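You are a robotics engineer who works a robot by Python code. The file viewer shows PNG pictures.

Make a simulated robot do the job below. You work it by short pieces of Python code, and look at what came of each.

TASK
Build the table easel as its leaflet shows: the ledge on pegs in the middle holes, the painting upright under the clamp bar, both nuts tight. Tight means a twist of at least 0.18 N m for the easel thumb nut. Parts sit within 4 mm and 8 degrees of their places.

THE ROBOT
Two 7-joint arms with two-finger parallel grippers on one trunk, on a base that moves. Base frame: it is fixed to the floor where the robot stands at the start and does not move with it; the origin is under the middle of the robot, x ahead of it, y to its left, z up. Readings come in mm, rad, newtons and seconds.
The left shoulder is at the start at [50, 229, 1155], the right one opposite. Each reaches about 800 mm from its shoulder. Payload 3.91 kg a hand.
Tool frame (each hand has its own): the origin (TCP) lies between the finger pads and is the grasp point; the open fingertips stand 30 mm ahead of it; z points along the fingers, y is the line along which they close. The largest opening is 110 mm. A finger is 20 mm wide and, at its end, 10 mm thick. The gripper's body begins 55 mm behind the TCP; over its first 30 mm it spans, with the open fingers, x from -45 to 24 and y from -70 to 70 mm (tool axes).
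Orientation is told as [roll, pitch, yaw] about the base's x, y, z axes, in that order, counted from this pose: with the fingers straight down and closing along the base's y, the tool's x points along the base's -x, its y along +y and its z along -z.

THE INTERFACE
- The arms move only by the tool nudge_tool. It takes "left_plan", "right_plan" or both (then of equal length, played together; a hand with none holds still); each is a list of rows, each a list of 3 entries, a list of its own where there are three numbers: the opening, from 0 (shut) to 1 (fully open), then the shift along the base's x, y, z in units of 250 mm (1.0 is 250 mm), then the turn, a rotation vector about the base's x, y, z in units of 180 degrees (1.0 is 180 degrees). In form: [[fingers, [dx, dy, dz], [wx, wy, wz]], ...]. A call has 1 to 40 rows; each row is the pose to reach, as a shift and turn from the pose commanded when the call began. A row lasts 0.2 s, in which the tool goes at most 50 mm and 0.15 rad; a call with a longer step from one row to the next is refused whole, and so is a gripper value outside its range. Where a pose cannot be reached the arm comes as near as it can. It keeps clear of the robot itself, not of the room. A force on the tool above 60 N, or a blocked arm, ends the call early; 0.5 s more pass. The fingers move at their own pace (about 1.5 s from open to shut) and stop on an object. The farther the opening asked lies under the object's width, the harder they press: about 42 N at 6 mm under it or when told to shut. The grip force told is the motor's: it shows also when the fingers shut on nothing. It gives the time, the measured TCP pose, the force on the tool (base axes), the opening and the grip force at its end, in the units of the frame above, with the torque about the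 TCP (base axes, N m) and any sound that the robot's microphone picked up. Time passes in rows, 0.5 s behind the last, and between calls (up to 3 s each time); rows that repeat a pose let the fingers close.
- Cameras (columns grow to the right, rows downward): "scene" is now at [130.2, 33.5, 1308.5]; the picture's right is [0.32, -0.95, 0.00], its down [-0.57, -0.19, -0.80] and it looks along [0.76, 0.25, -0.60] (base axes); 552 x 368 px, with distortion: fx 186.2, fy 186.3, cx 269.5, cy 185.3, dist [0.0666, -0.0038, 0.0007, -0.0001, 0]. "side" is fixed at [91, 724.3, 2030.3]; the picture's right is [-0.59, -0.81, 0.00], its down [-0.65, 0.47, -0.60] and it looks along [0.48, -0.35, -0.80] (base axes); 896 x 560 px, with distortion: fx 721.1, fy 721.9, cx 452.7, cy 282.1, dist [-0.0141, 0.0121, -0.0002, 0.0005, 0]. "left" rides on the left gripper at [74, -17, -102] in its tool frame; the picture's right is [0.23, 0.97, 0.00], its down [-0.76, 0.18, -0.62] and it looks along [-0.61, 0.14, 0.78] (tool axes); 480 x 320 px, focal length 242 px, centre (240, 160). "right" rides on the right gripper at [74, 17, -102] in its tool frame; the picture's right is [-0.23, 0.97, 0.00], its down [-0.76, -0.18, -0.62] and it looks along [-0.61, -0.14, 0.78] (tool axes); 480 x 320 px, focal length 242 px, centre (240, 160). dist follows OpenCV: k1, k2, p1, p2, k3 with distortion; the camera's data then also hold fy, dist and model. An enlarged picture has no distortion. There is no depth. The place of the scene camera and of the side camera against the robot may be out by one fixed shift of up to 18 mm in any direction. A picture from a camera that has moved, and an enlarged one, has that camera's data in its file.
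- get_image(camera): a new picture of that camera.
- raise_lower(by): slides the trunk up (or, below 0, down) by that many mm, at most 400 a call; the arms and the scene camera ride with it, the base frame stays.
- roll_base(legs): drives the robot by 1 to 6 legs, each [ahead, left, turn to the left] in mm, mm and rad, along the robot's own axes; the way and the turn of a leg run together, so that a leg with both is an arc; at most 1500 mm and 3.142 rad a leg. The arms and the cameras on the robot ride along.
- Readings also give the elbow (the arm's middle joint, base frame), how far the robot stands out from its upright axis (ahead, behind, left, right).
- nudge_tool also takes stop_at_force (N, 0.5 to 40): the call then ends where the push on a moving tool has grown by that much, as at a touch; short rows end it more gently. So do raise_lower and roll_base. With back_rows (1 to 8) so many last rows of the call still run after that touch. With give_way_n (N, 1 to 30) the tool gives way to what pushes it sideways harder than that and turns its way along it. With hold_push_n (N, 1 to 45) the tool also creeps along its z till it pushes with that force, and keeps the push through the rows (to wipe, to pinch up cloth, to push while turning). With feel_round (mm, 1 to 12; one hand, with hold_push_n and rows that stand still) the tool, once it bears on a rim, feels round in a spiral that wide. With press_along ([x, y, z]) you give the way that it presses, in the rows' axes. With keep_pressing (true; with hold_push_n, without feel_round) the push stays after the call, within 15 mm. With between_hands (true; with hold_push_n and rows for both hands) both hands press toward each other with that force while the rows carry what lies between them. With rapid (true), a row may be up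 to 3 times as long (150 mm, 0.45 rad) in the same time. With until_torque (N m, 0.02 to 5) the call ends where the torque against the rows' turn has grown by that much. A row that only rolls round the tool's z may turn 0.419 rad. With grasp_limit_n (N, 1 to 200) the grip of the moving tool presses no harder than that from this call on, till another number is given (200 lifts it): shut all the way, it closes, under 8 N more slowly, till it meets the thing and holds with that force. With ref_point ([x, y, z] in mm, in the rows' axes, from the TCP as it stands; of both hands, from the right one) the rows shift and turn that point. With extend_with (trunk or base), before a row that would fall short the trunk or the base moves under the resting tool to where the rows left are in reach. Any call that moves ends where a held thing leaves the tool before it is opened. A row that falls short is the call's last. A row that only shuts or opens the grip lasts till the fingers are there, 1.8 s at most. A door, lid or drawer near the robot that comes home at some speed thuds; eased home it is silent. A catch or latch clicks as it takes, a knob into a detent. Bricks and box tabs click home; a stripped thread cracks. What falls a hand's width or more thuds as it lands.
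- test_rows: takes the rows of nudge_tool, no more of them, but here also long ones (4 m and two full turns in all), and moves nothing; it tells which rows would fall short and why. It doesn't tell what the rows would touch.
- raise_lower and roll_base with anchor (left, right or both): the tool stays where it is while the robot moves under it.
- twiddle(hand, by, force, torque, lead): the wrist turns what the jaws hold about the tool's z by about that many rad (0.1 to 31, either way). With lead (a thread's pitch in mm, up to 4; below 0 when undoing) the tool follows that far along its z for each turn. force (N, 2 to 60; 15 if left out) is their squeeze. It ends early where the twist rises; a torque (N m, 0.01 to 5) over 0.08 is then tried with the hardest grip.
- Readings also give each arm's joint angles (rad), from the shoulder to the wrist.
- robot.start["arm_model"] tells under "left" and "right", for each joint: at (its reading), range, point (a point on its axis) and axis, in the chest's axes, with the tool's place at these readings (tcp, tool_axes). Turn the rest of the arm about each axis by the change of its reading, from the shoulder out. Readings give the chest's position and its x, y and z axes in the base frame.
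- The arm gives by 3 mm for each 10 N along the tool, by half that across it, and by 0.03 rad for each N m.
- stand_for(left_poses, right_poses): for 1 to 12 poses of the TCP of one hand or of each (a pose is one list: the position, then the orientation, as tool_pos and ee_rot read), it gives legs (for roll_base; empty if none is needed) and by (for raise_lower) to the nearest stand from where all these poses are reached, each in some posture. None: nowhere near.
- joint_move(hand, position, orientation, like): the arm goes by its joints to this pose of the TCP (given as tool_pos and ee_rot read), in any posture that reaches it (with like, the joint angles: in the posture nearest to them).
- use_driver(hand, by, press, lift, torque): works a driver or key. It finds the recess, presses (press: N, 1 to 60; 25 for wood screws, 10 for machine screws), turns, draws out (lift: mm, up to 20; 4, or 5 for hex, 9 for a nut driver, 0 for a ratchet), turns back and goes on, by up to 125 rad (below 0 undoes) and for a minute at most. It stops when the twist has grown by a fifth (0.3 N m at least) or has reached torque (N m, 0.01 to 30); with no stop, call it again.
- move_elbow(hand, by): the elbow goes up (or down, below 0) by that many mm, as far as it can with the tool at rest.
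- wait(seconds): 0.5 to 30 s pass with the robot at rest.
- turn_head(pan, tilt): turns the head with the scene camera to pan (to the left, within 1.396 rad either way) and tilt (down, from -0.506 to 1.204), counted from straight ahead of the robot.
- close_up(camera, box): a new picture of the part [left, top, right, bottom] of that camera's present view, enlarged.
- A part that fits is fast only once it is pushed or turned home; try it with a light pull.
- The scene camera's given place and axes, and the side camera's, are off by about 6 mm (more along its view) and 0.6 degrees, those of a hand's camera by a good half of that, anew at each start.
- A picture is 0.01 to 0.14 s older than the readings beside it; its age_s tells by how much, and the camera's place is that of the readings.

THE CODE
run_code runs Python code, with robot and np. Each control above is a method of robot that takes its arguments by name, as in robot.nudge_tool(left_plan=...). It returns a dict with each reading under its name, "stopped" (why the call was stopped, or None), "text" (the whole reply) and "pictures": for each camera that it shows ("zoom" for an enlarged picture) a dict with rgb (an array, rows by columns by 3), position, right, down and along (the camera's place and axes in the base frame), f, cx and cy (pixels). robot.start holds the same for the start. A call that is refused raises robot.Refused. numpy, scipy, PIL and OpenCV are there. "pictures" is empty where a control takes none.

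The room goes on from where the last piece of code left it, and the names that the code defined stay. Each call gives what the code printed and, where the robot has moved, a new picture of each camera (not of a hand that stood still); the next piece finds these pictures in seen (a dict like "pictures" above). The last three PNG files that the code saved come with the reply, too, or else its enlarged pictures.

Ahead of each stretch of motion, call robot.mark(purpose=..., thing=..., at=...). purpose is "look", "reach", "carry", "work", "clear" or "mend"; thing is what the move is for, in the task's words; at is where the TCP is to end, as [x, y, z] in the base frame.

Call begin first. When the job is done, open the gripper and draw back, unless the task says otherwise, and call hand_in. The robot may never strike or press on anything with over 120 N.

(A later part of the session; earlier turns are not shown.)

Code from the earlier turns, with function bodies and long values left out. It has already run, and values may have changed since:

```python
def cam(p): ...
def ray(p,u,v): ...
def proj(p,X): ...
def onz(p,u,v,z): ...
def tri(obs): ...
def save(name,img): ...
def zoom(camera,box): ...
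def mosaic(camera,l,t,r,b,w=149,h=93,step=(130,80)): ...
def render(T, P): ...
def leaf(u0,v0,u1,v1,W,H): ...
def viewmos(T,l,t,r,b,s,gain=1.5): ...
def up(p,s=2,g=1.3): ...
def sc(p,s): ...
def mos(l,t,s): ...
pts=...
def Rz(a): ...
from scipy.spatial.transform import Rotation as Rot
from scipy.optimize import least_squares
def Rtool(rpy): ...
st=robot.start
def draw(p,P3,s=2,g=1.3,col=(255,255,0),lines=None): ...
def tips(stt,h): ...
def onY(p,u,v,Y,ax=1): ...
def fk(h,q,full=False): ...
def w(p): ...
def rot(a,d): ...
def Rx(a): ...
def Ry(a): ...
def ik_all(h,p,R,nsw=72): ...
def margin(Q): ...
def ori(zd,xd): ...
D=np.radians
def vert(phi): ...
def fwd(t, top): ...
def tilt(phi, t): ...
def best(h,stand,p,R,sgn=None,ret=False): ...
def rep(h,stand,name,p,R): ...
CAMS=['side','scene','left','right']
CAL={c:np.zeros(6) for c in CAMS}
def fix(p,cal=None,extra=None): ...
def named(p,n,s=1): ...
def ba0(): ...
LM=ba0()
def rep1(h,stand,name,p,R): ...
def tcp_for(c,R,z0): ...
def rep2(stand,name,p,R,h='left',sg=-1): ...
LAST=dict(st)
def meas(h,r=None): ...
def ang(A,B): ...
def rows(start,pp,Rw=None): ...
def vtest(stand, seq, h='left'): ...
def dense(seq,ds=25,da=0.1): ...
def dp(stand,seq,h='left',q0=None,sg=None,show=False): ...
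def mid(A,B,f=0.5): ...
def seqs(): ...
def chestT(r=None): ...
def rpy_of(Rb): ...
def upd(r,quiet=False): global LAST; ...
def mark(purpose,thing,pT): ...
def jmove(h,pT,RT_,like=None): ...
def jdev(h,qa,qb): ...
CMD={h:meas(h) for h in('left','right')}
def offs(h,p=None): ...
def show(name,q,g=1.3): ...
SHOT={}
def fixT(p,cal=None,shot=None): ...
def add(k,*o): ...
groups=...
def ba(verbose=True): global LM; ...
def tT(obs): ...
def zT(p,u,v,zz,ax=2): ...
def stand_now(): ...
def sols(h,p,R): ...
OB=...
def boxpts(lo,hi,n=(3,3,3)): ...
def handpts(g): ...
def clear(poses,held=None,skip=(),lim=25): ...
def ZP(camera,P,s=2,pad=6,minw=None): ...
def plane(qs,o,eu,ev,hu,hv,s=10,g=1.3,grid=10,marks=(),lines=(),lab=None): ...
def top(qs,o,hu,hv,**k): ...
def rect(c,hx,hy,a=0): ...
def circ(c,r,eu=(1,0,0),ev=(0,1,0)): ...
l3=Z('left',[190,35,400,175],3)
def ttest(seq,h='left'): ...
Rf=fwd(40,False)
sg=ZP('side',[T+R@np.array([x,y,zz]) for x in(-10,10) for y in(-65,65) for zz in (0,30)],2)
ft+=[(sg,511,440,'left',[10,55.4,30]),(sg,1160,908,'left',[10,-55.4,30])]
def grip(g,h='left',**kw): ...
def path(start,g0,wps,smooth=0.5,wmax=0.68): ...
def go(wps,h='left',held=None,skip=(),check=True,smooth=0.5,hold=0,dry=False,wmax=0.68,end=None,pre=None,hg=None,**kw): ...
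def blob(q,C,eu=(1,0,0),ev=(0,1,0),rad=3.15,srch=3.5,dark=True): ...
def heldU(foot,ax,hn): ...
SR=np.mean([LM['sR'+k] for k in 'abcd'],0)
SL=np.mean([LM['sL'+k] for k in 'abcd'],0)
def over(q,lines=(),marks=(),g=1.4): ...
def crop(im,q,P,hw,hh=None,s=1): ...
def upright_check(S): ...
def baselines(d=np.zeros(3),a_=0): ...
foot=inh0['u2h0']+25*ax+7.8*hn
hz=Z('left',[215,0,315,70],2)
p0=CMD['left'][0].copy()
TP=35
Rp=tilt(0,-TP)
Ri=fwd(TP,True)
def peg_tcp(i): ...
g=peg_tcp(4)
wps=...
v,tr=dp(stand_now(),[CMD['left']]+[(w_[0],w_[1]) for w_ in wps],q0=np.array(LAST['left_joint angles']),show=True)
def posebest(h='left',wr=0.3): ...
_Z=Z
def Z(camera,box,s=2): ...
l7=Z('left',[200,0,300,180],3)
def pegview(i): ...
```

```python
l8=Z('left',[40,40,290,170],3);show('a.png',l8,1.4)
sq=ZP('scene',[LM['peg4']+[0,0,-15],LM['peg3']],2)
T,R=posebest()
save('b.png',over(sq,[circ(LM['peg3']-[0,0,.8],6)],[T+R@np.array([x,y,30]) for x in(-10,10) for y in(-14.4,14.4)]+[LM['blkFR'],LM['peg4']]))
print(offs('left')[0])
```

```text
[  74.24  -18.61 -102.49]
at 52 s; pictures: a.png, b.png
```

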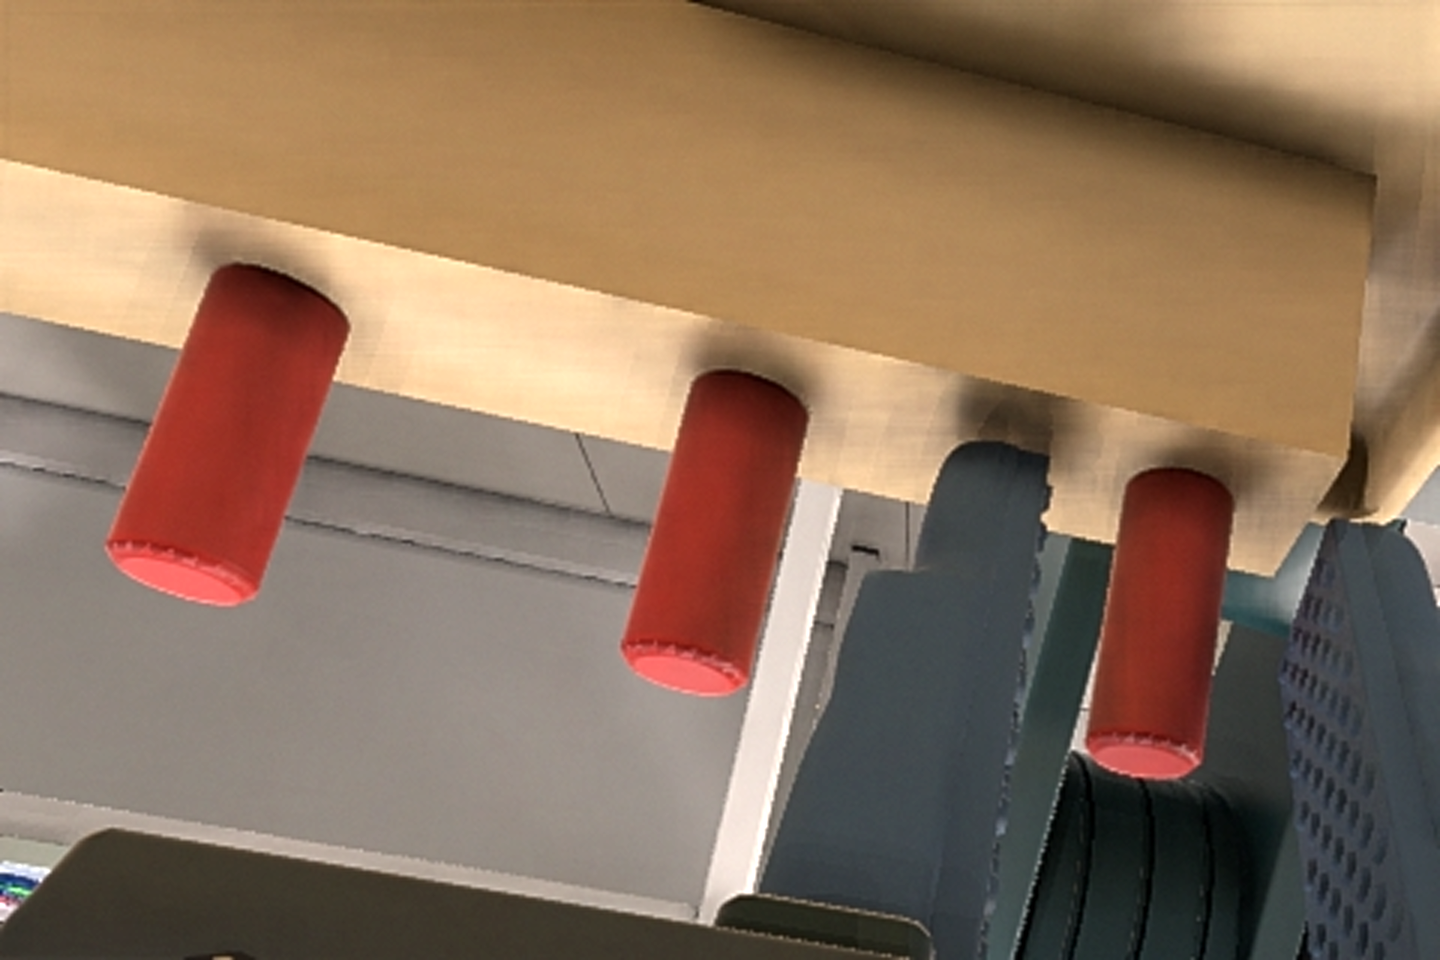

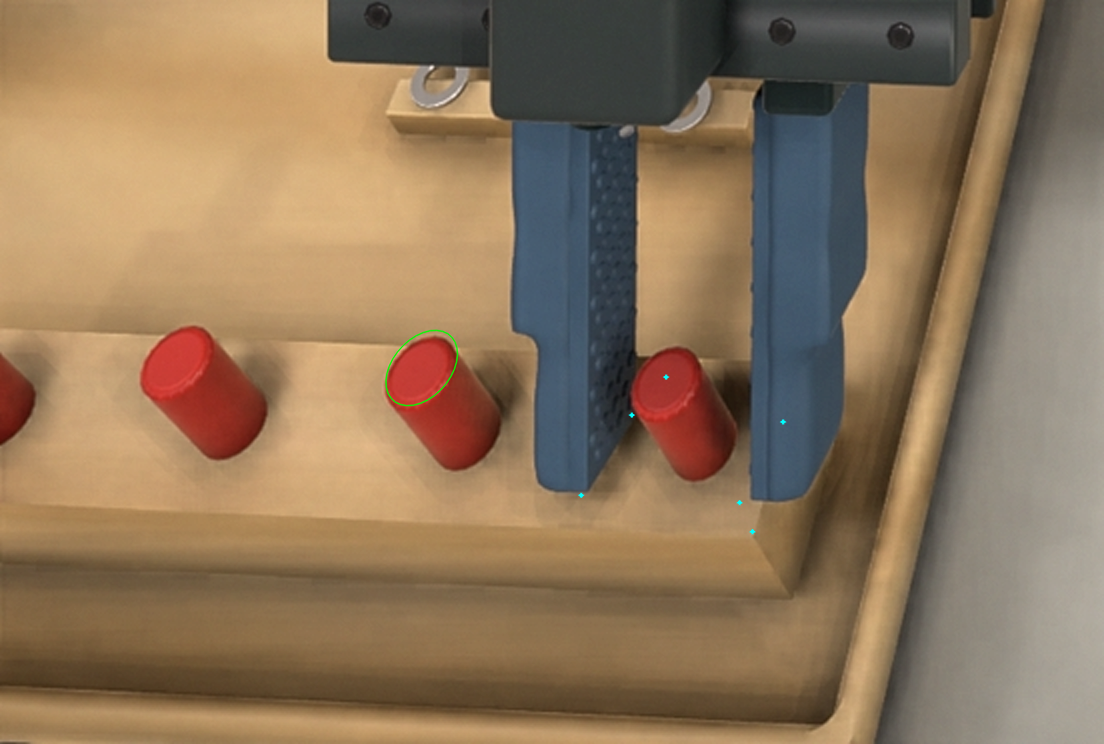

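```python
add('peg4',(l8,1144,759),(sq,666,381));add('peg3',(l8,685,675),(sq,421,370));add('peg2',(l8,185,578),(sq,177,361));add('blkFR',(l8,1273,577))
sq['tools']={'left':l8['tool']};sq['toolshot']=l8['shot'];sg['toolshot']=l3['shot']
ft+=[(sq,588,490,'left',[-10,-14.45,30]),(sq,751,498,'left',[-10,14.45,30])]
def ba(verbose=False):
    global LM
    keys=list(pts);ki={k:i for i,k in enumerate(keys)}
    shots=sorted({p['shot'] for v in pts.values() for p,_,_ in v if p['name']!='side'}|{f[0]['shot'] for f in ft if f[0]['name']!='side'}|{f[0]['toolshot'] for f in ft if 'toolshot' in f[0]})
    X0=np.array([LM[k] if k in LM else tri([(fixT(p),u,v) for p,u,v in pts[k]])[0] for k in keys])
    imgs={}
    for k in keys:
        for p,u,v in pts[k]: imgs.setdefault(id(p),[p,[],[]]);imgs[id(p)][1].append(ki[k]);imgs[id(p)][2].append((u,v))
    S=np.r_[[.01]*3,[1]*3];ns=len(shots)
    def unpack(x): return {c:x[6*i:6*i+6]*S for i,c in enumerate(CAMS)},x[24:27],{s:x[27+6*i:33+6*i]*S for i,s in enumerate(shots)},x[27+6*ns:].reshape(-1,3)
    def res(x):
        cal,sh,shot,X=unpack(x);r=[];Fq={}
        for p,idx,uv in imgs.values():
            q=Fq[id(p)]=fixT(p,cal,shot);dist=np.linalg.norm(X[idx]-q['position'],axis=1)
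            sig=np.maximum(1.3,0.15*q['f']/dist);r.append(((proj(q,X[idx])-uv)/sig[:,None]).ravel())
        for p,u,v,h,t in ft:
            if id(p) not in Fq: Fq[id(p)]=fixT(p,cal,shot)
            q=Fq[id(p)];sg_=0.35
            if p['name']==h: T,R=q['toolf']
            else:
                T,R=p.get('tools',{}).get(h) or meas(h,st);sg_=1.0
                if 'toolshot' in p: e=shot[p['toolshot']];T=T+e[3:];R=Rot.from_rotvec(e[:3]).as_matrix()@R;sg_=0.4
            Xk=T+R@np.array(t);dist=np.linalg.norm(Xk-q['position'])
            r.append((proj(q,Xk)[0]-[u,v])*dist/q['f']/sg_)
        for g_ in groups:
            zz=X[[ki[k] for k in g_],2];r.append((zz-zz.mean())/0.25)
        for c in CAMS:
            hc=c in('left','right')
            r.append(cal[c][:3]/(0.004 if hc else 0.007));r.append((cal[c][3:]-(0 if hc else sh))/(2.5 if hc else 4))
        for s in shots: r.append(shot[s][:3]/0.0013);r.append(shot[s][3:]/0.8)
        r.append(sh/10)
        return np.concatenate(r)
    x0=np.r_[np.concatenate([CAL[c]/S for c in CAMS]),(CAL['side'][3:]+CAL['scene'][3:])/2.2,np.concatenate([SHOT.get(s,np.zeros(6))/S for s in shots]),X0.ravel()]
    s=least_squares(res,x0,loss='soft_l1',f_scale=2,max_nfev=12)
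    cal,sh,shot,X=unpack(s.x);CAL.update(cal);SHOT.update(shot);LM=dict(zip(keys,X))
    for c in CAMS: print(c,np.degrees(CAL[c][:3]),CAL[c][3:])
    for k in shots: print(k,np.degrees(shot[k][:3]),shot[k][3:])
    print('cost',s.cost,len(s.fun),np.abs(s.fun).max())
ba()
for k in ['sockLh','sockRh','sLa','peg1','peg2','peg3','peg4','blkFR','blkFRb','baseFLb']: print(k,LM[k])
T,R=fixT(l8)['toolf'];print('tool',T,'peg top rel',LM['peg4']-T,'in tool',R.T@(LM['peg4']-T),'wanted',Rp.T@(np.array([0,0,12.3])+20*Rp[:,2]))
```

```text
side [-0.02  0.03 -0.24] [ 7.72 -8.   -4.94]
scene [-0.11 -0.2   0.03] [ 13.95  -3.72 -12.68]
left [-0.14 -0.25 -0.17] [-1.85 -1.26  0.15]
right [-0.1  -0.21  0.22] [ 0.67 -1.15 -2.04]
('left', 0) [-0.01 -0.02  0.04] [0.2  0.3  0.12]
('left', 3) [-0.01  0.    0.01] [0.45 0.06 0.3 ]
('left', 4) [ 0.01 -0.    0.01] [-0.26 -0.45 -0.33]
('left', 5) [-0.    0.   -0.01] [ 0.58 -0.48 -0.5 ]
('left', 12) [-0. -0. -0.] [ 0.04 -0.06  0.07]
('left', 13) [-0.01  0.   -0.02] [ 1.9   0.12 -1.64]
('right', 0) [-0.   -0.01 -0.03] [ 0.18 -0.29 -0.07]
('scene', 0) [-0.02  0.06 -0.01] [ 0.31 -0.19 -0.03]
('scene', 3) [ 0.01 -0.03  0.02] [-0.43 -0.01 -0.03]
('scene', 13) [ 0.02 -0.02 -0.  ] [ 0.24  0.28 -0.05]
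cost 76.36167982486671 570 3.201954688708628
sockLh [ 912.94 -269.94  845.82]
sockRh [ 912.78 -459.74  845.81]
sLa [ 922.54 -257.75  871.09]
peg1 [627.65  19.71 867.89]
peg2 [627.72 -25.4  867.9 ]
peg3 [627.93 -70.25 868.1 ]
peg4 [ 628.01 -115.18  867.95]
blkFR [ 614.1  -129.11  838.42]
blkFRb [ 614.77 -129.76  804.93]
baseFLb [ 781.65 -231.62  800.79]
tool [ 641.71 -115.62  869.71] peg top rel [-13.71   0.44  -1.77] in tool [-10.2   -0.45   9.32] wanted [-7.05  0.    9.92]
at 52 s; pictures: none, as the robot has not moved
```

```python
want=Rp.T@(np.array([0,0,12.3])+20*Rp[:,2])
d=R@(R.T@(LM['peg4']-T)-want);print(d);PEGOFF=d.copy()
r=go([(CMD['left'][0]+d,Rp,None,20)],check=False,smooth=0.2,end=0,skip=('peg4','pegblock'))
l9=Z('left',[40,40,290,170],3);l9b=Z('left',[190,85,290,175],3);show('a.png',l9,1.4);show('b.png',l9b,1.6)
```

```text
[-2.23  0.45  2.3 ]
near: {'peg3': (8.9, 1, (0, -30, 5))}
3 rows
t 53.2 stopped: None | L [ 638.87 -114.57  873.5 ] dcmd [ 1.29  0.35 -0.38] drot [-0.05  0.12  0.07] gap 10.3 gripF 41.6
   F [-0.06 -0.19 -0.6 ] M [-0.02 -0.   -0.01] q [ 0.64  1.07 -1.07  2.    1.61 -1.7  -2.  ] elbow [ 607.  146. 1082.] chest z 1207.7
   > left joints allow a turn about the tool's z of: [0.873, -4.887]
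at 53 s; pictures: scene, left, side, a.png, b.png
```

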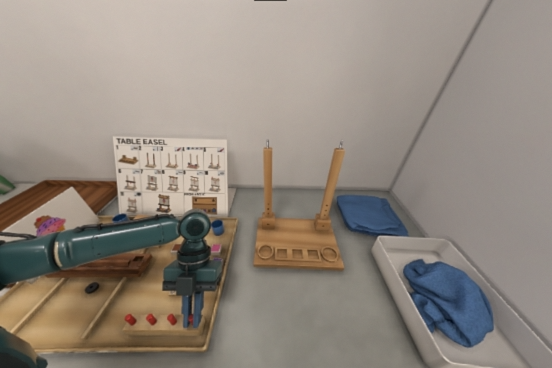

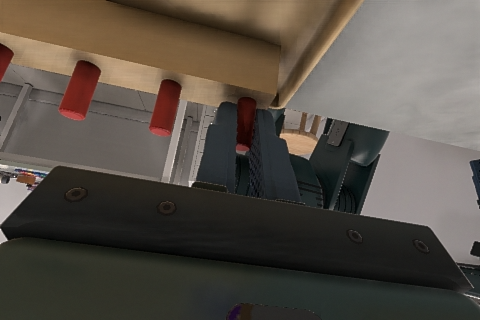

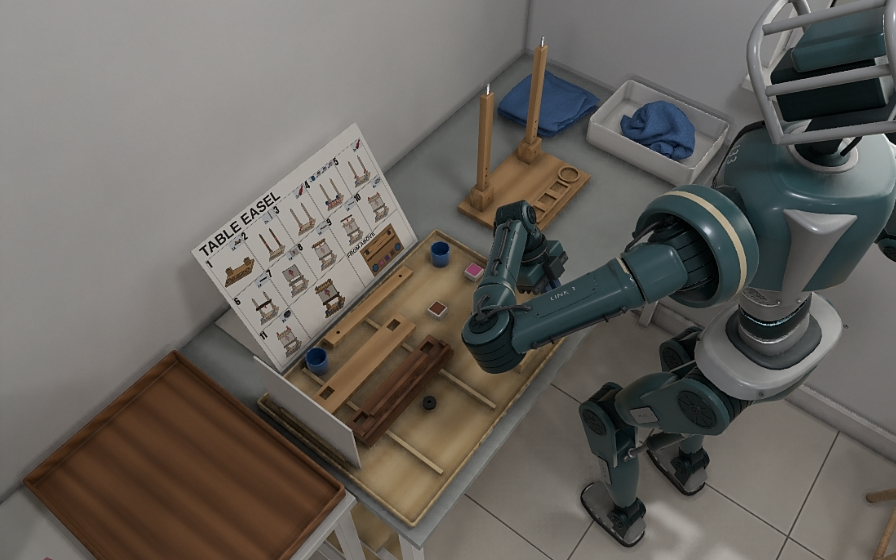

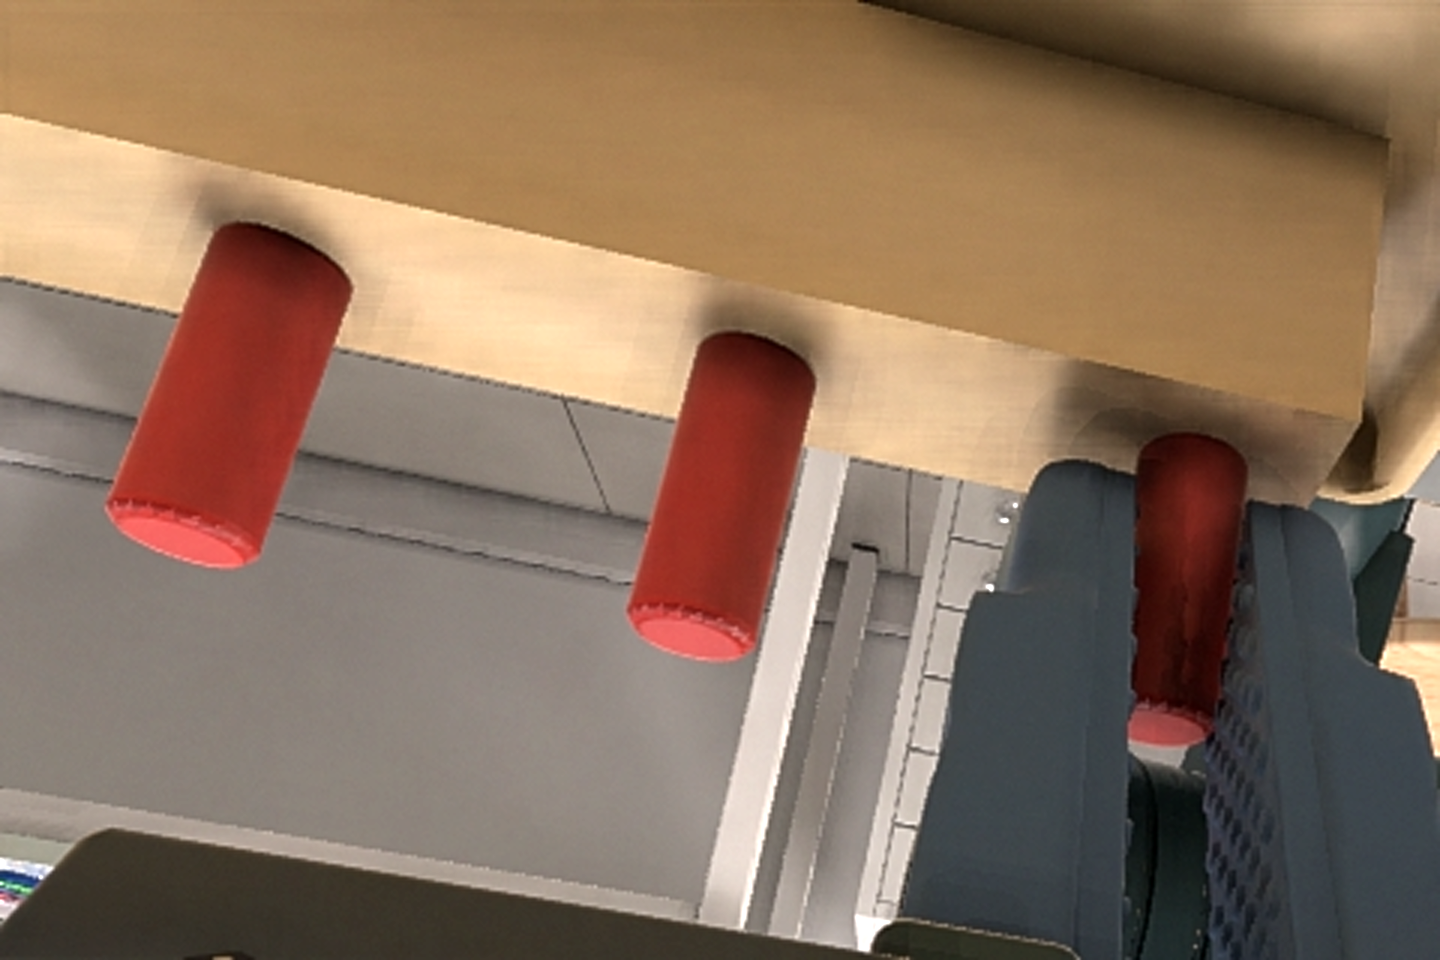

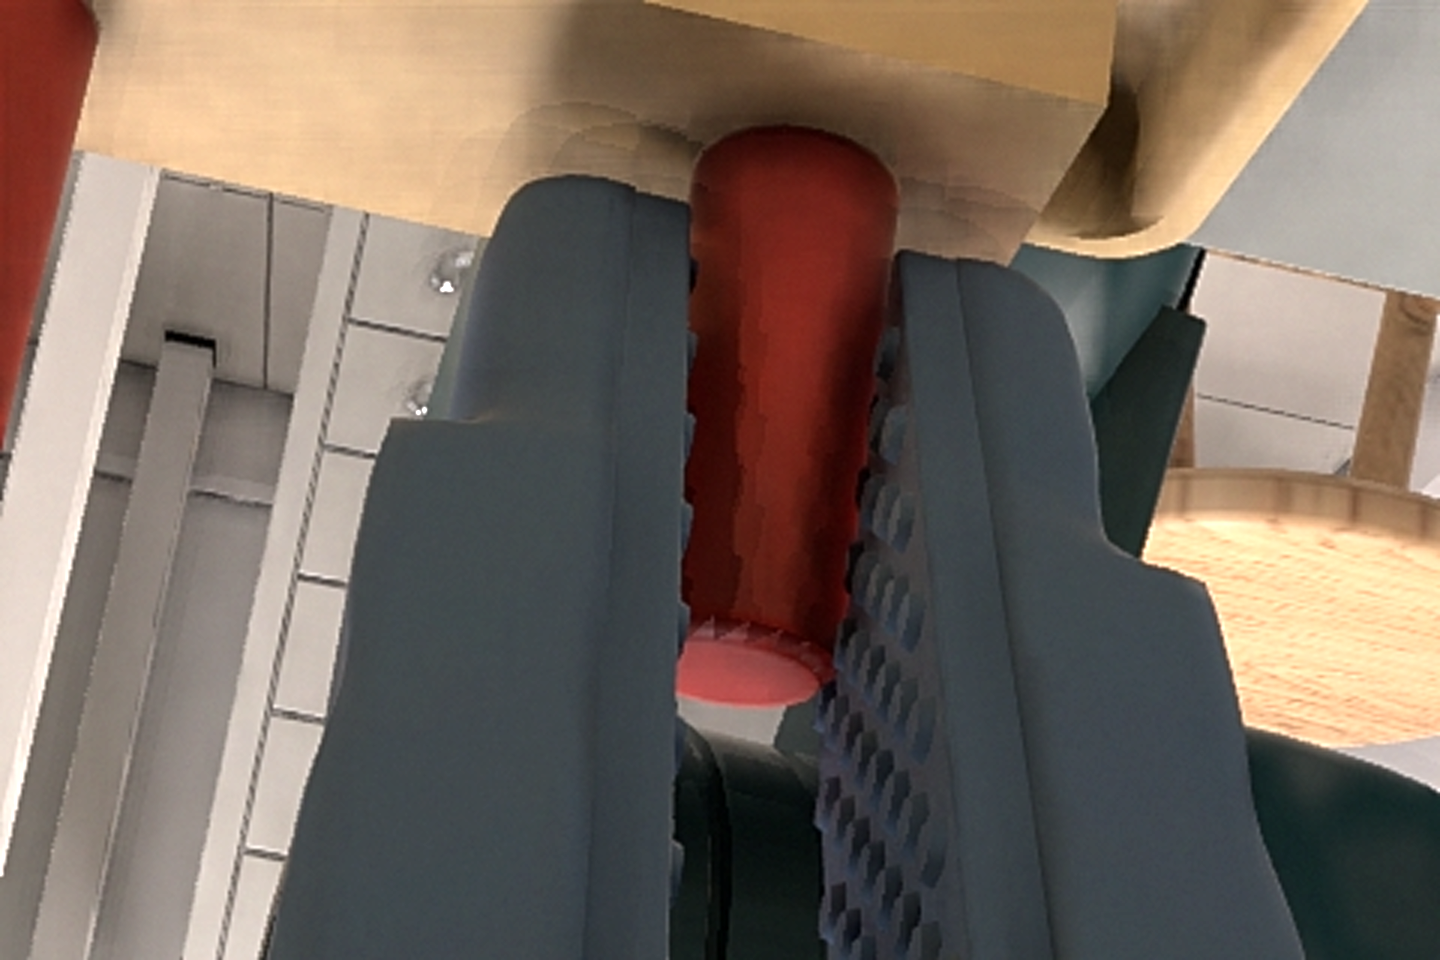

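```python
def locate(obs,sig=2.0,rot=False):
    """true tool pose from hand-camera sightings of mapped points: obs=[(q,u,v,P)]"""
    sh=obs[0][0]['shot']
    def res(x):
        e=np.r_[x[3:]*.01 if rot else np.zeros(3),x[:3]];r=[x[:3]/sig]+([x[3:]/0.15] if rot else [])
        for q,u,v,P in obs:
            f=fixT(q,shot={sh:e});r.append((proj(f,P)[0]-[u,v])*np.linalg.norm(P-f['position'])/f['f']/0.2)
        return np.concatenate(r)
    s=least_squares(res,np.zeros(6 if rot else 3));x=s.x;SHOT[sh]=np.r_[x[3:]*.01 if rot else np.zeros(3),x[:3]]
    print('locate',x,'res mm',s.fun[(6 if rot else 3):]*0.2);return fixT(obs[0][0])['toolf']
T,R=locate([(l9,185,541,LM['peg2']),(l9,692,639,LM['peg3']),(l9,1167,728,LM['peg4'])])
ptop=R.T@(LM['peg4']-T);pax=R.T@[0,0,-1];print(ptop,pax)
HEAD=29.5;SH=33
def heldP(): return np.array([ptop+pax*s for s in np.linspace(0,HEAD+SH,8)])
HR=LM['sockRh'].copy();HL=LM['sockLh'].copy()
p0=CMD['left'][0].copy()
def peg_hover(H,gap): return H-[gap,0,0]-Ri@(ptop+pax*(HEAD+SH))
hov=peg_hover(HR,5)
wps=[(p0+[0,0,42],Rp,None,60),([690,-175,935],mid(Rp,Ri,0.25),None,200),([770,-320,930],mid(Rp,Ri,0.68),None,220),(hov+[-25,20,30],Ri,None,200),(hov+[-10,0,5],Ri,None,110),(hov,Ri,None,50)]
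OB.pop('peg4')
mark('carry','peg',hov+[35,0,0])
r=go(wps,held=heldP(),hg=11)
```

```text
locate [-0.11  0.21 -1.85] res mm [-0.15 -0.11  0.41  0.09 -0.25  0.03]
[-5.78  0.57  8.91] [ 0.57 -0.    0.82]
near: {'table': (9.9, 0, 'held'), 'tray': (-5.1, 0, 'held'), 'pegblock': (-13.2, 0, 'held'), 'base': (4.2, 20, (-10, 6, 30)), 'sockR': (4.2, 20, 'held')}
21 rows
t 57.8 stopped: None | L [ 842.12 -458.98  853.9 ] dcmd [ 0.83  0.23 -1.68] drot [-0.3   0.34  0.13] gap 10.3 gripF 41.7
   F [ 0.06  0.19 -0.6 ] M [0.02 0.02 0.05] q [ 1.01  0.   -1.62  1.25  0.09 -1.48 -1.37] elbow [ 679. -169. 1037.] chest z 1202.0
   > left joints allow a turn about the tool's z of: [2.094, -3.316]
at 58 s; pictures: scene, left, side
```

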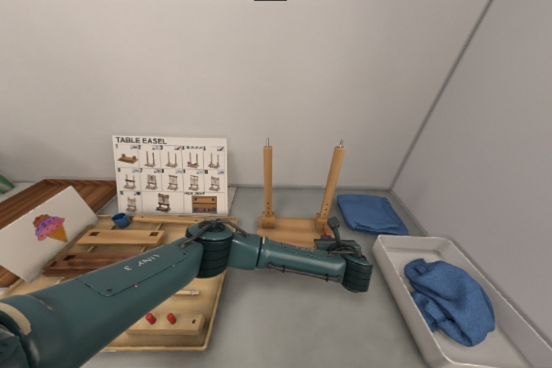

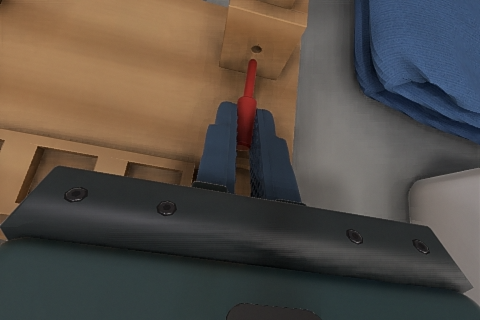

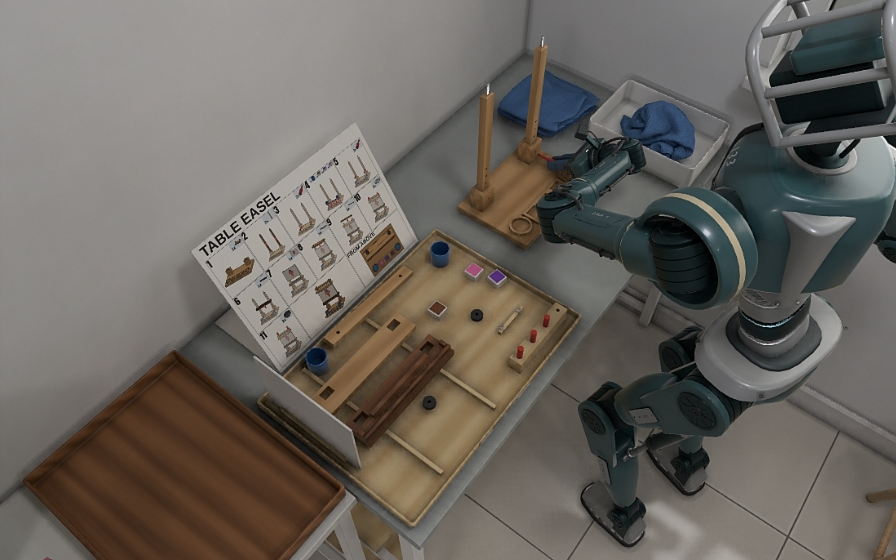

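```python
la=Z('left',[205,30,305,160],3);lb=Z('left',[215,35,295,88],3)
sa=ZP('side',[HR-[25,0,0]],2)
T,R=posebest()
def pegwire(T,R,sh=SH):
    a=R@pax;t=T+R@ptop;e1=np.cross(a,[0,0,1.]);e1/=np.linalg.norm(e1);e2=np.cross(a,e1)
    return [[t,t+a*(HEAD+sh+6)],circ(t,5.6,e1,e2),circ(t+a*HEAD,5.6,e1,e2),circ(t+a*(HEAD+sh),3,e1,e2)]
save('a.png',over(la,pegwire(T,R)+[circ(HR,3.3,(0,1,0),(0,0,1))],g=1.5))
show('b.png',lb,1.5)
save('c.png',crop(over(sa,pegwire(T,R)+[circ(HR,3.3,(0,1,0),(0,0,1))],g=1.7),sa,HR-[25,0,0],250,180,3))
```

```text
at 58 s; pictures: a.png, b.png, c.png
```

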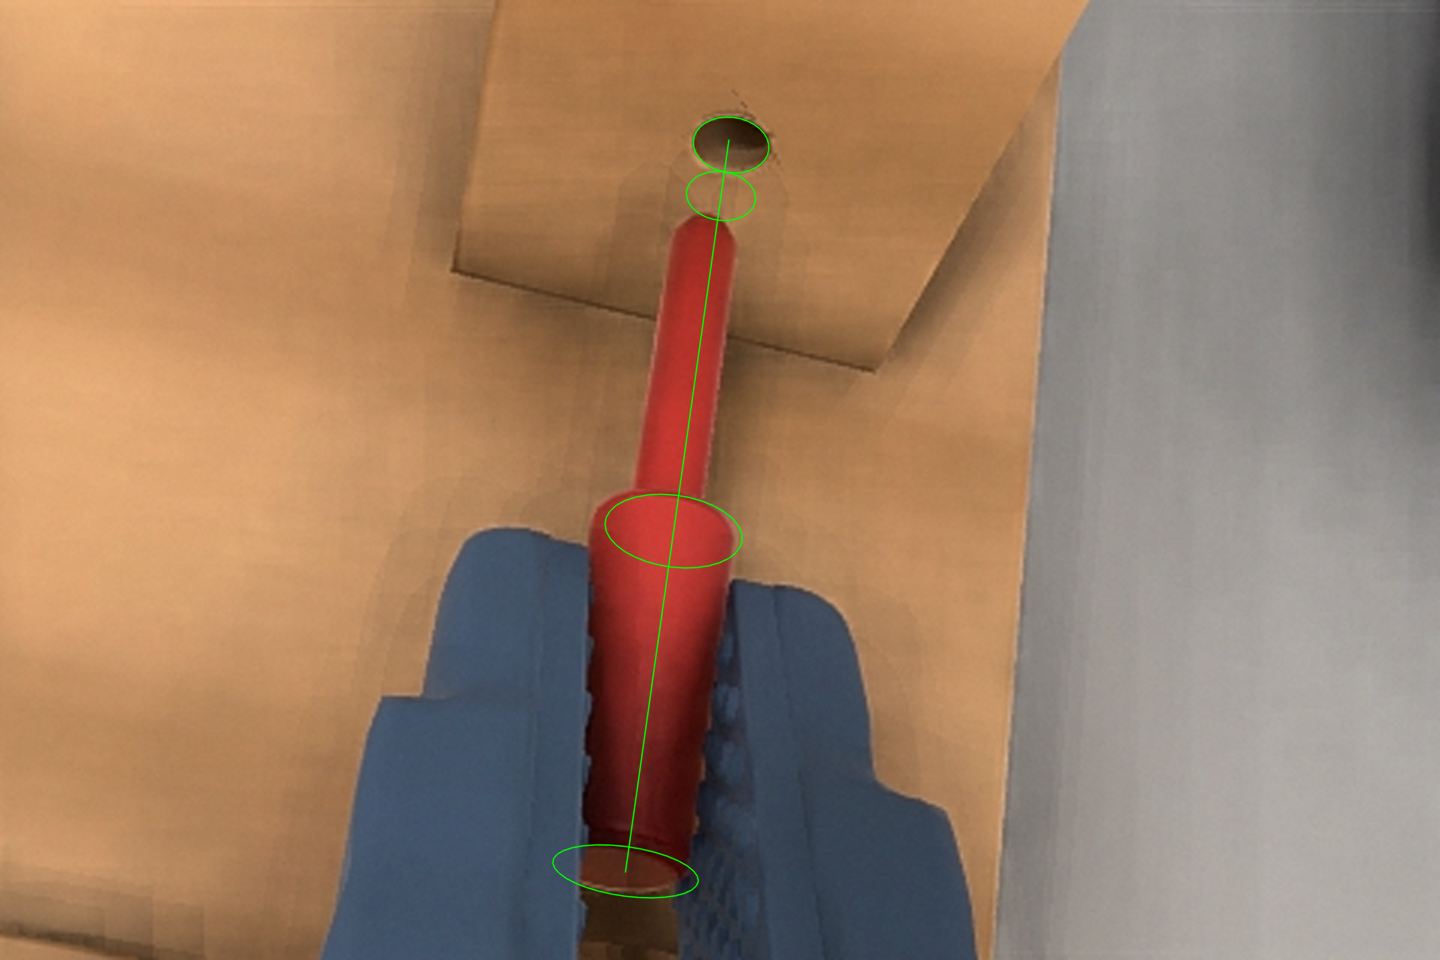

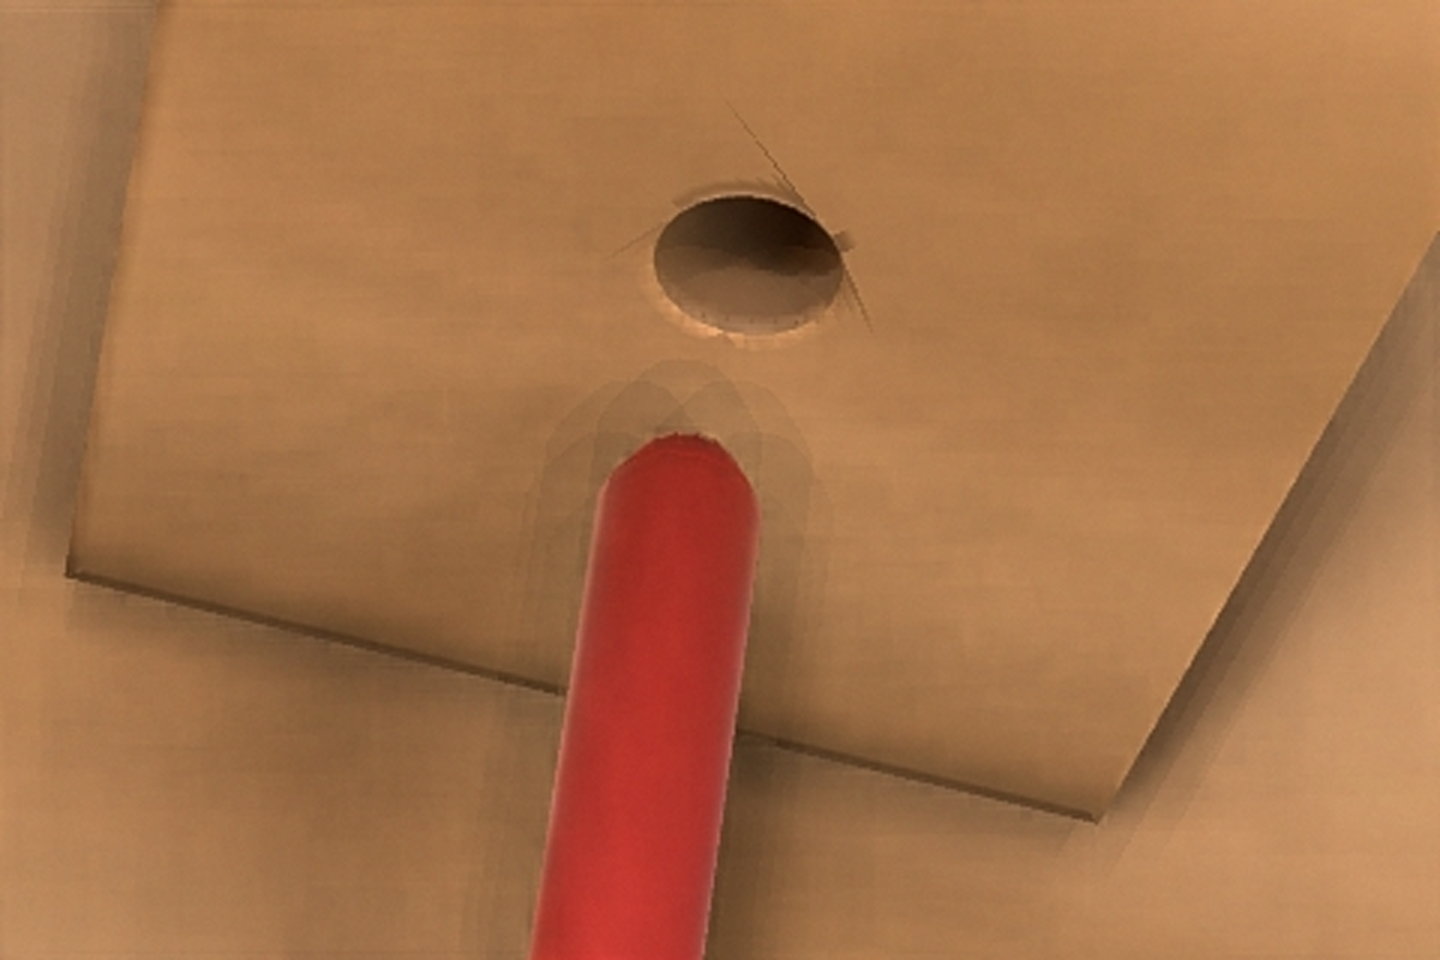

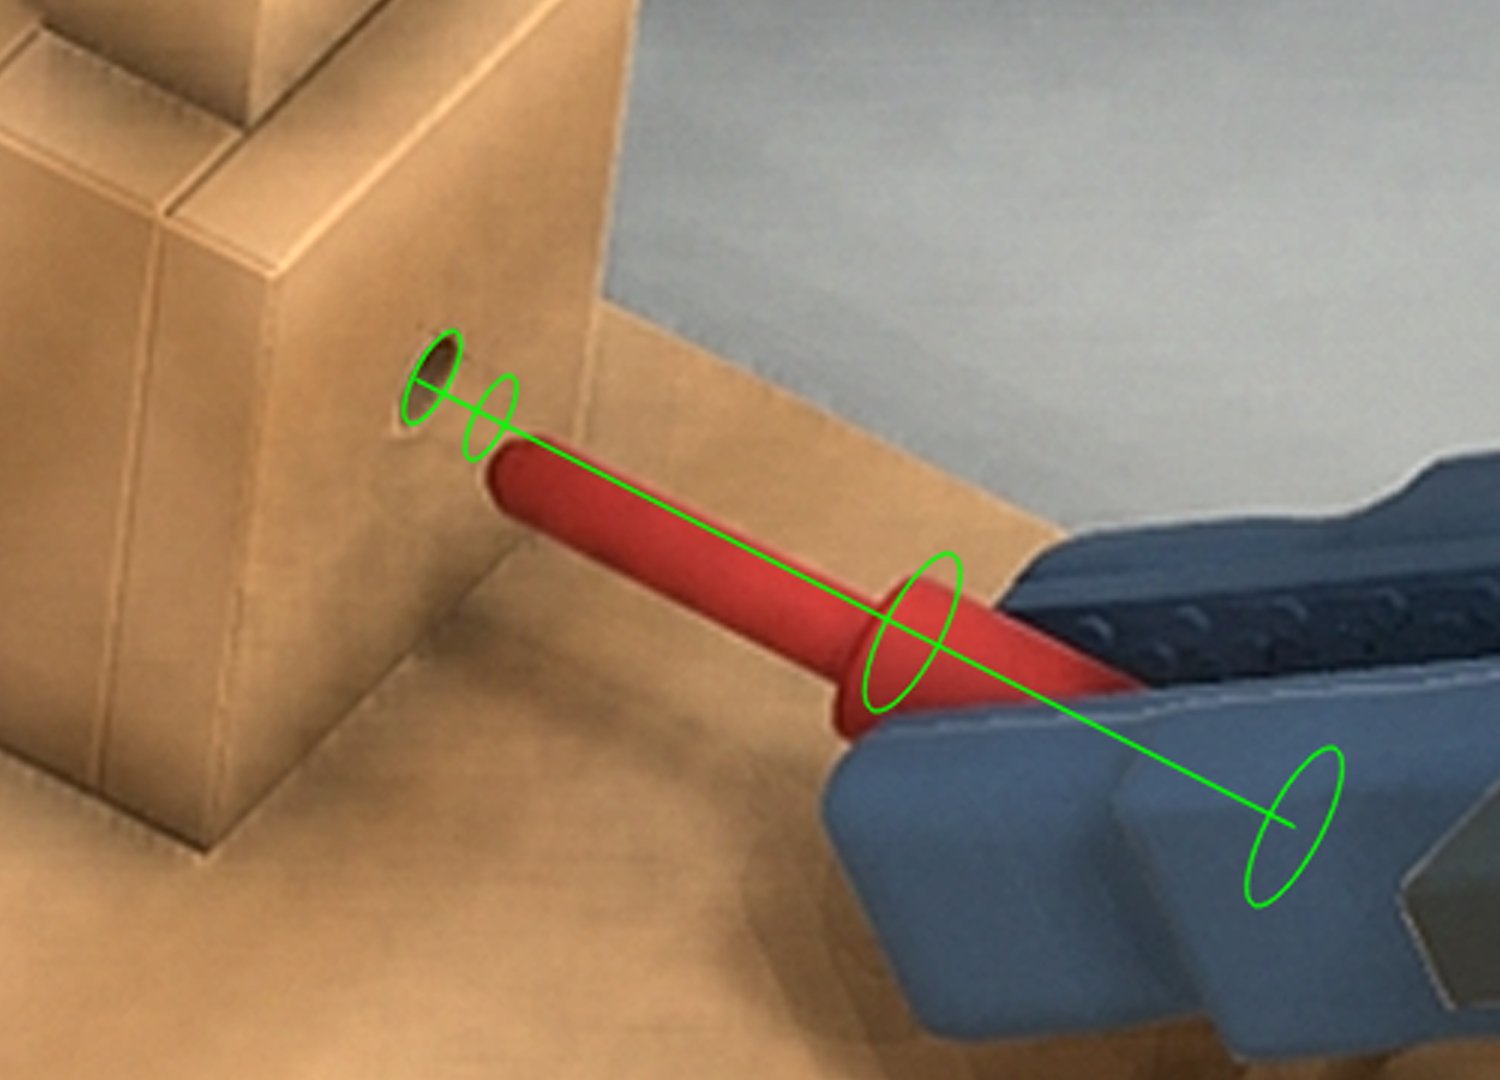

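```python
from scipy.ndimage import map_coordinates
def redness(q):
    im=q['rgb'].astype(np.float32);return (im[...,0]-im[...,1])/(im[...,0]+im[...,1]+10)
def axis_plane(q,t,a,s0,s1,half=7,thr=None):
    f=fixT(q);rd=redness(q);out=[];ws=[]
    for s in np.linspace(s0,s1,14):
        P=t+a*s;v=P-f['position'];n=np.cross(a,v);n/=np.linalg.norm(n);k=np.arange(-half,half,0.04)
        uv=proj(f,P+k[:,None]*n);pr=map_coordinates(rd,[uv[:,1],uv[:,0]],order=1)
        bg=np.median(np.r_[pr[:25],pr[-25:]]);th_=bg+0.3*(np.percentile(pr,85)-bg);idx=np.where(pr>th_)[0]
        if len(idx)<20: continue
        out.append(P+n*(k[idx[0]]+k[idx[-1]])/2);ws.append(k[idx[-1]]-k[idx[0]])
    D_=np.array(out)-f['position'];D_/=np.linalg.norm(D_,axis=1)[:,None];n=np.linalg.svd(D_)[2][-1]
    return n,f['position'],np.median(ws)
def peg_fit(qs,H,rad=3.3,fixdir=False):
    T,R=posebest();t=T+R@ptop;a=R@pax;PL=[]
    for q in qs:
        uv,Ph,rr,e=blob(q,H,(0,1,0),(0,0,1),rad=rad,srch=2.5)
        n,o,wd=axis_plane(q,t,a,HEAD+4,HEAD+23)
        o=o+(H-Ph);PL.append((n,o));print(q['name'],'hole off',Ph-H,round(rr,2),round(e,3),'width',round(wd,2))
    def at(X): 
        A=np.array([n[1:] for n,o in PL]);b=np.array([n@o-n[0]*X for n,o in PL]);return np.linalg.lstsq(A,b,rcond=None)[0]
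    X1=t[0]+HEAD+23;X0=t[0]+HEAD+4;sl=(at(X1)-at(X0))/(X1-X0)
    off=at((X0+X1)/2+5)-H[1:];print('slope deg (Y,z)',np.degrees(sl),'pred',np.degrees(a[1:]),'offset near tip',off,'at face',at(H[0])-H[1:])
    return off,sl
off,sl=peg_fit([la,sa],HR)
print('tip',tT([(lb,686,447),(sa,*(proj(fixT(sa),HR-[25,0,0])[0]+(np.array([497,466])/3-[250,180])))]))
```

```text
left hole off [ 0.   -0.04  0.06] 3.34 0.036 width 5.74
side hole off [0.   0.69 0.09] 3.18 0.133 width 5.86
slope deg (Y,z) [-0.12 -0.62] pred [ 0.11 -0.13] offset near tip [ 0.66 -2.76] at face [ 0.62 -2.97]
tip (array([ 906.92, -458.94,  842.42]), array([0.4, 0.4]))
at 58 s; pictures: none, as the robot has not moved
```

```python
SH=30.5
p0,R0_=CMD['left'];tipT=ptop+pax*(HEAD+SH)
Rn=Ry(D(-0.4))@R0_;p1=p0+R0_@tipT-Rn@tipT+[2,-0.65,3.0]
mark('work','peg',p1+[35,0,0])
r=go([(p1,Rn,None,12),(p1+[36,0,0],Rn,None,22)],skip=('sockR','base'),hg=11,check=False,smooth=0.2,stop_at_force=6)
la=Z('left',[205,60,305,170],2);sa=ZP('side',[HR-[15,0,0]],2)
show('a.png',la,1.5);save('c.png',crop(over(sa,[circ(HR,3.3,(0,1,0),(0,0,1)),rect(SR,7.9,12.2)],g=1.7),sa,HR-[5,0,0],250,180,2))
```

```text
11 rows
t 60.3 stopped: None | L [ 879.16 -460.35  858.1 ] dcmd [-0.06 -0.5  -0.03] drot [-0.23  0.62  0.22] gap 10.3 gripF 42.2
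   F [-0.56  0.58 -4.5 ] M [0.03 0.26 0.05] q [ 1.04 -0.01 -1.6   1.13  0.11 -1.37 -1.42] elbow [ 683. -171. 1044.] chest z 1202.0
   > left joints allow a turn about the tool's z of: [2.094, -4.014]
at 60 s; pictures: scene, left, side, a.png, c.png
```

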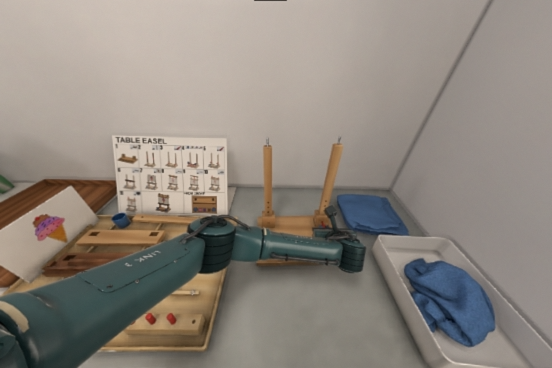

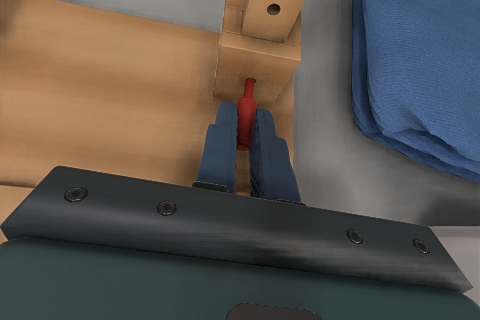

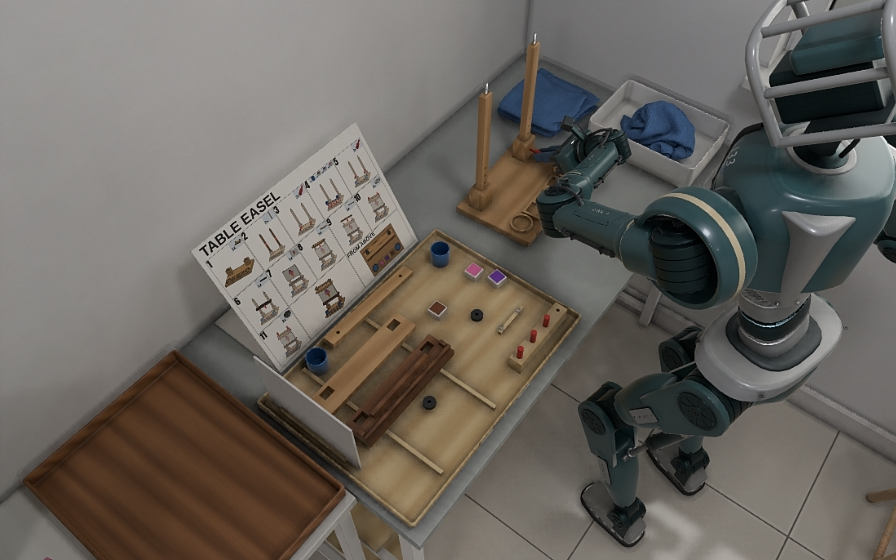

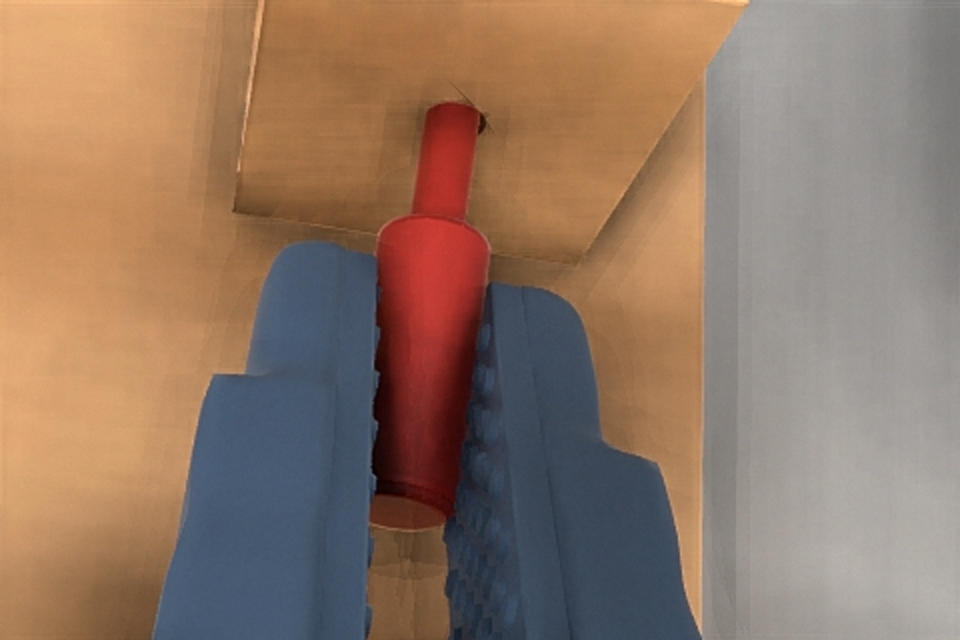

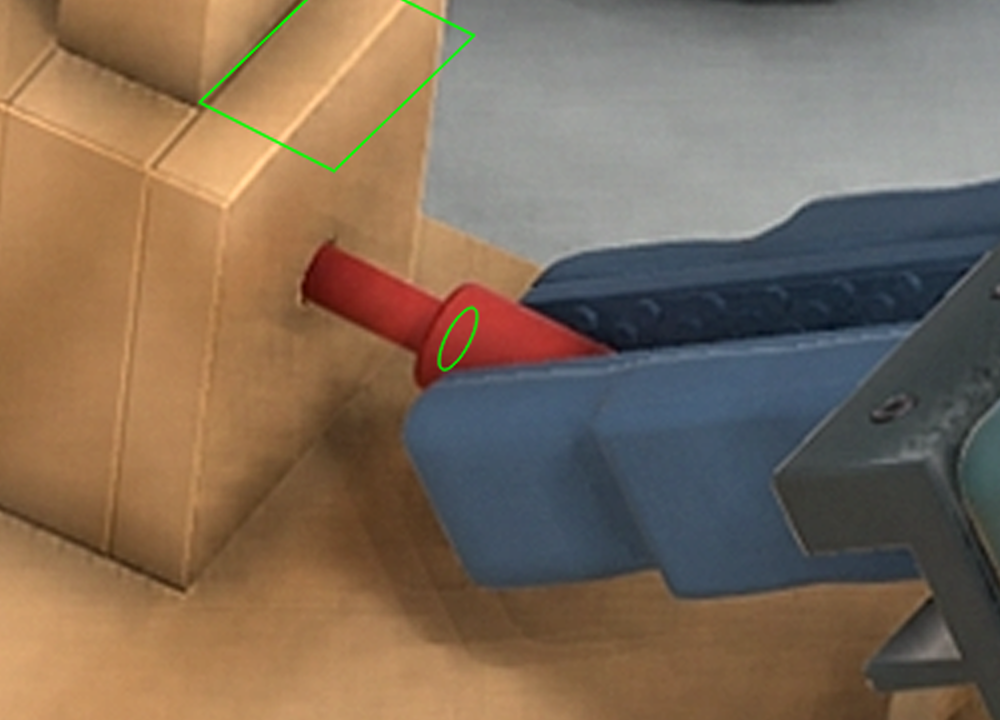

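```python
B0={k:LM[k].copy() for k in LM if k.startswith(('sock','sL','sR','pk','ring','base'))}
sb=ZP('side',[SR+[25,0,30],SL+[20,25,0],[780,-230,800],[970,-230,800]],2)
show('a.png',sb,1.5)
sc_=ZP('scene',[SR+[25,-30,60],SL+[20,45,60],[780,-230,800]],2);show('b.png',sc_,1.4)
lc=Z('left',[0,0,320,200],3);show('c.png',lc,1.3)
```

```text
at 60 s; pictures: a.png, b.png, c.png
```

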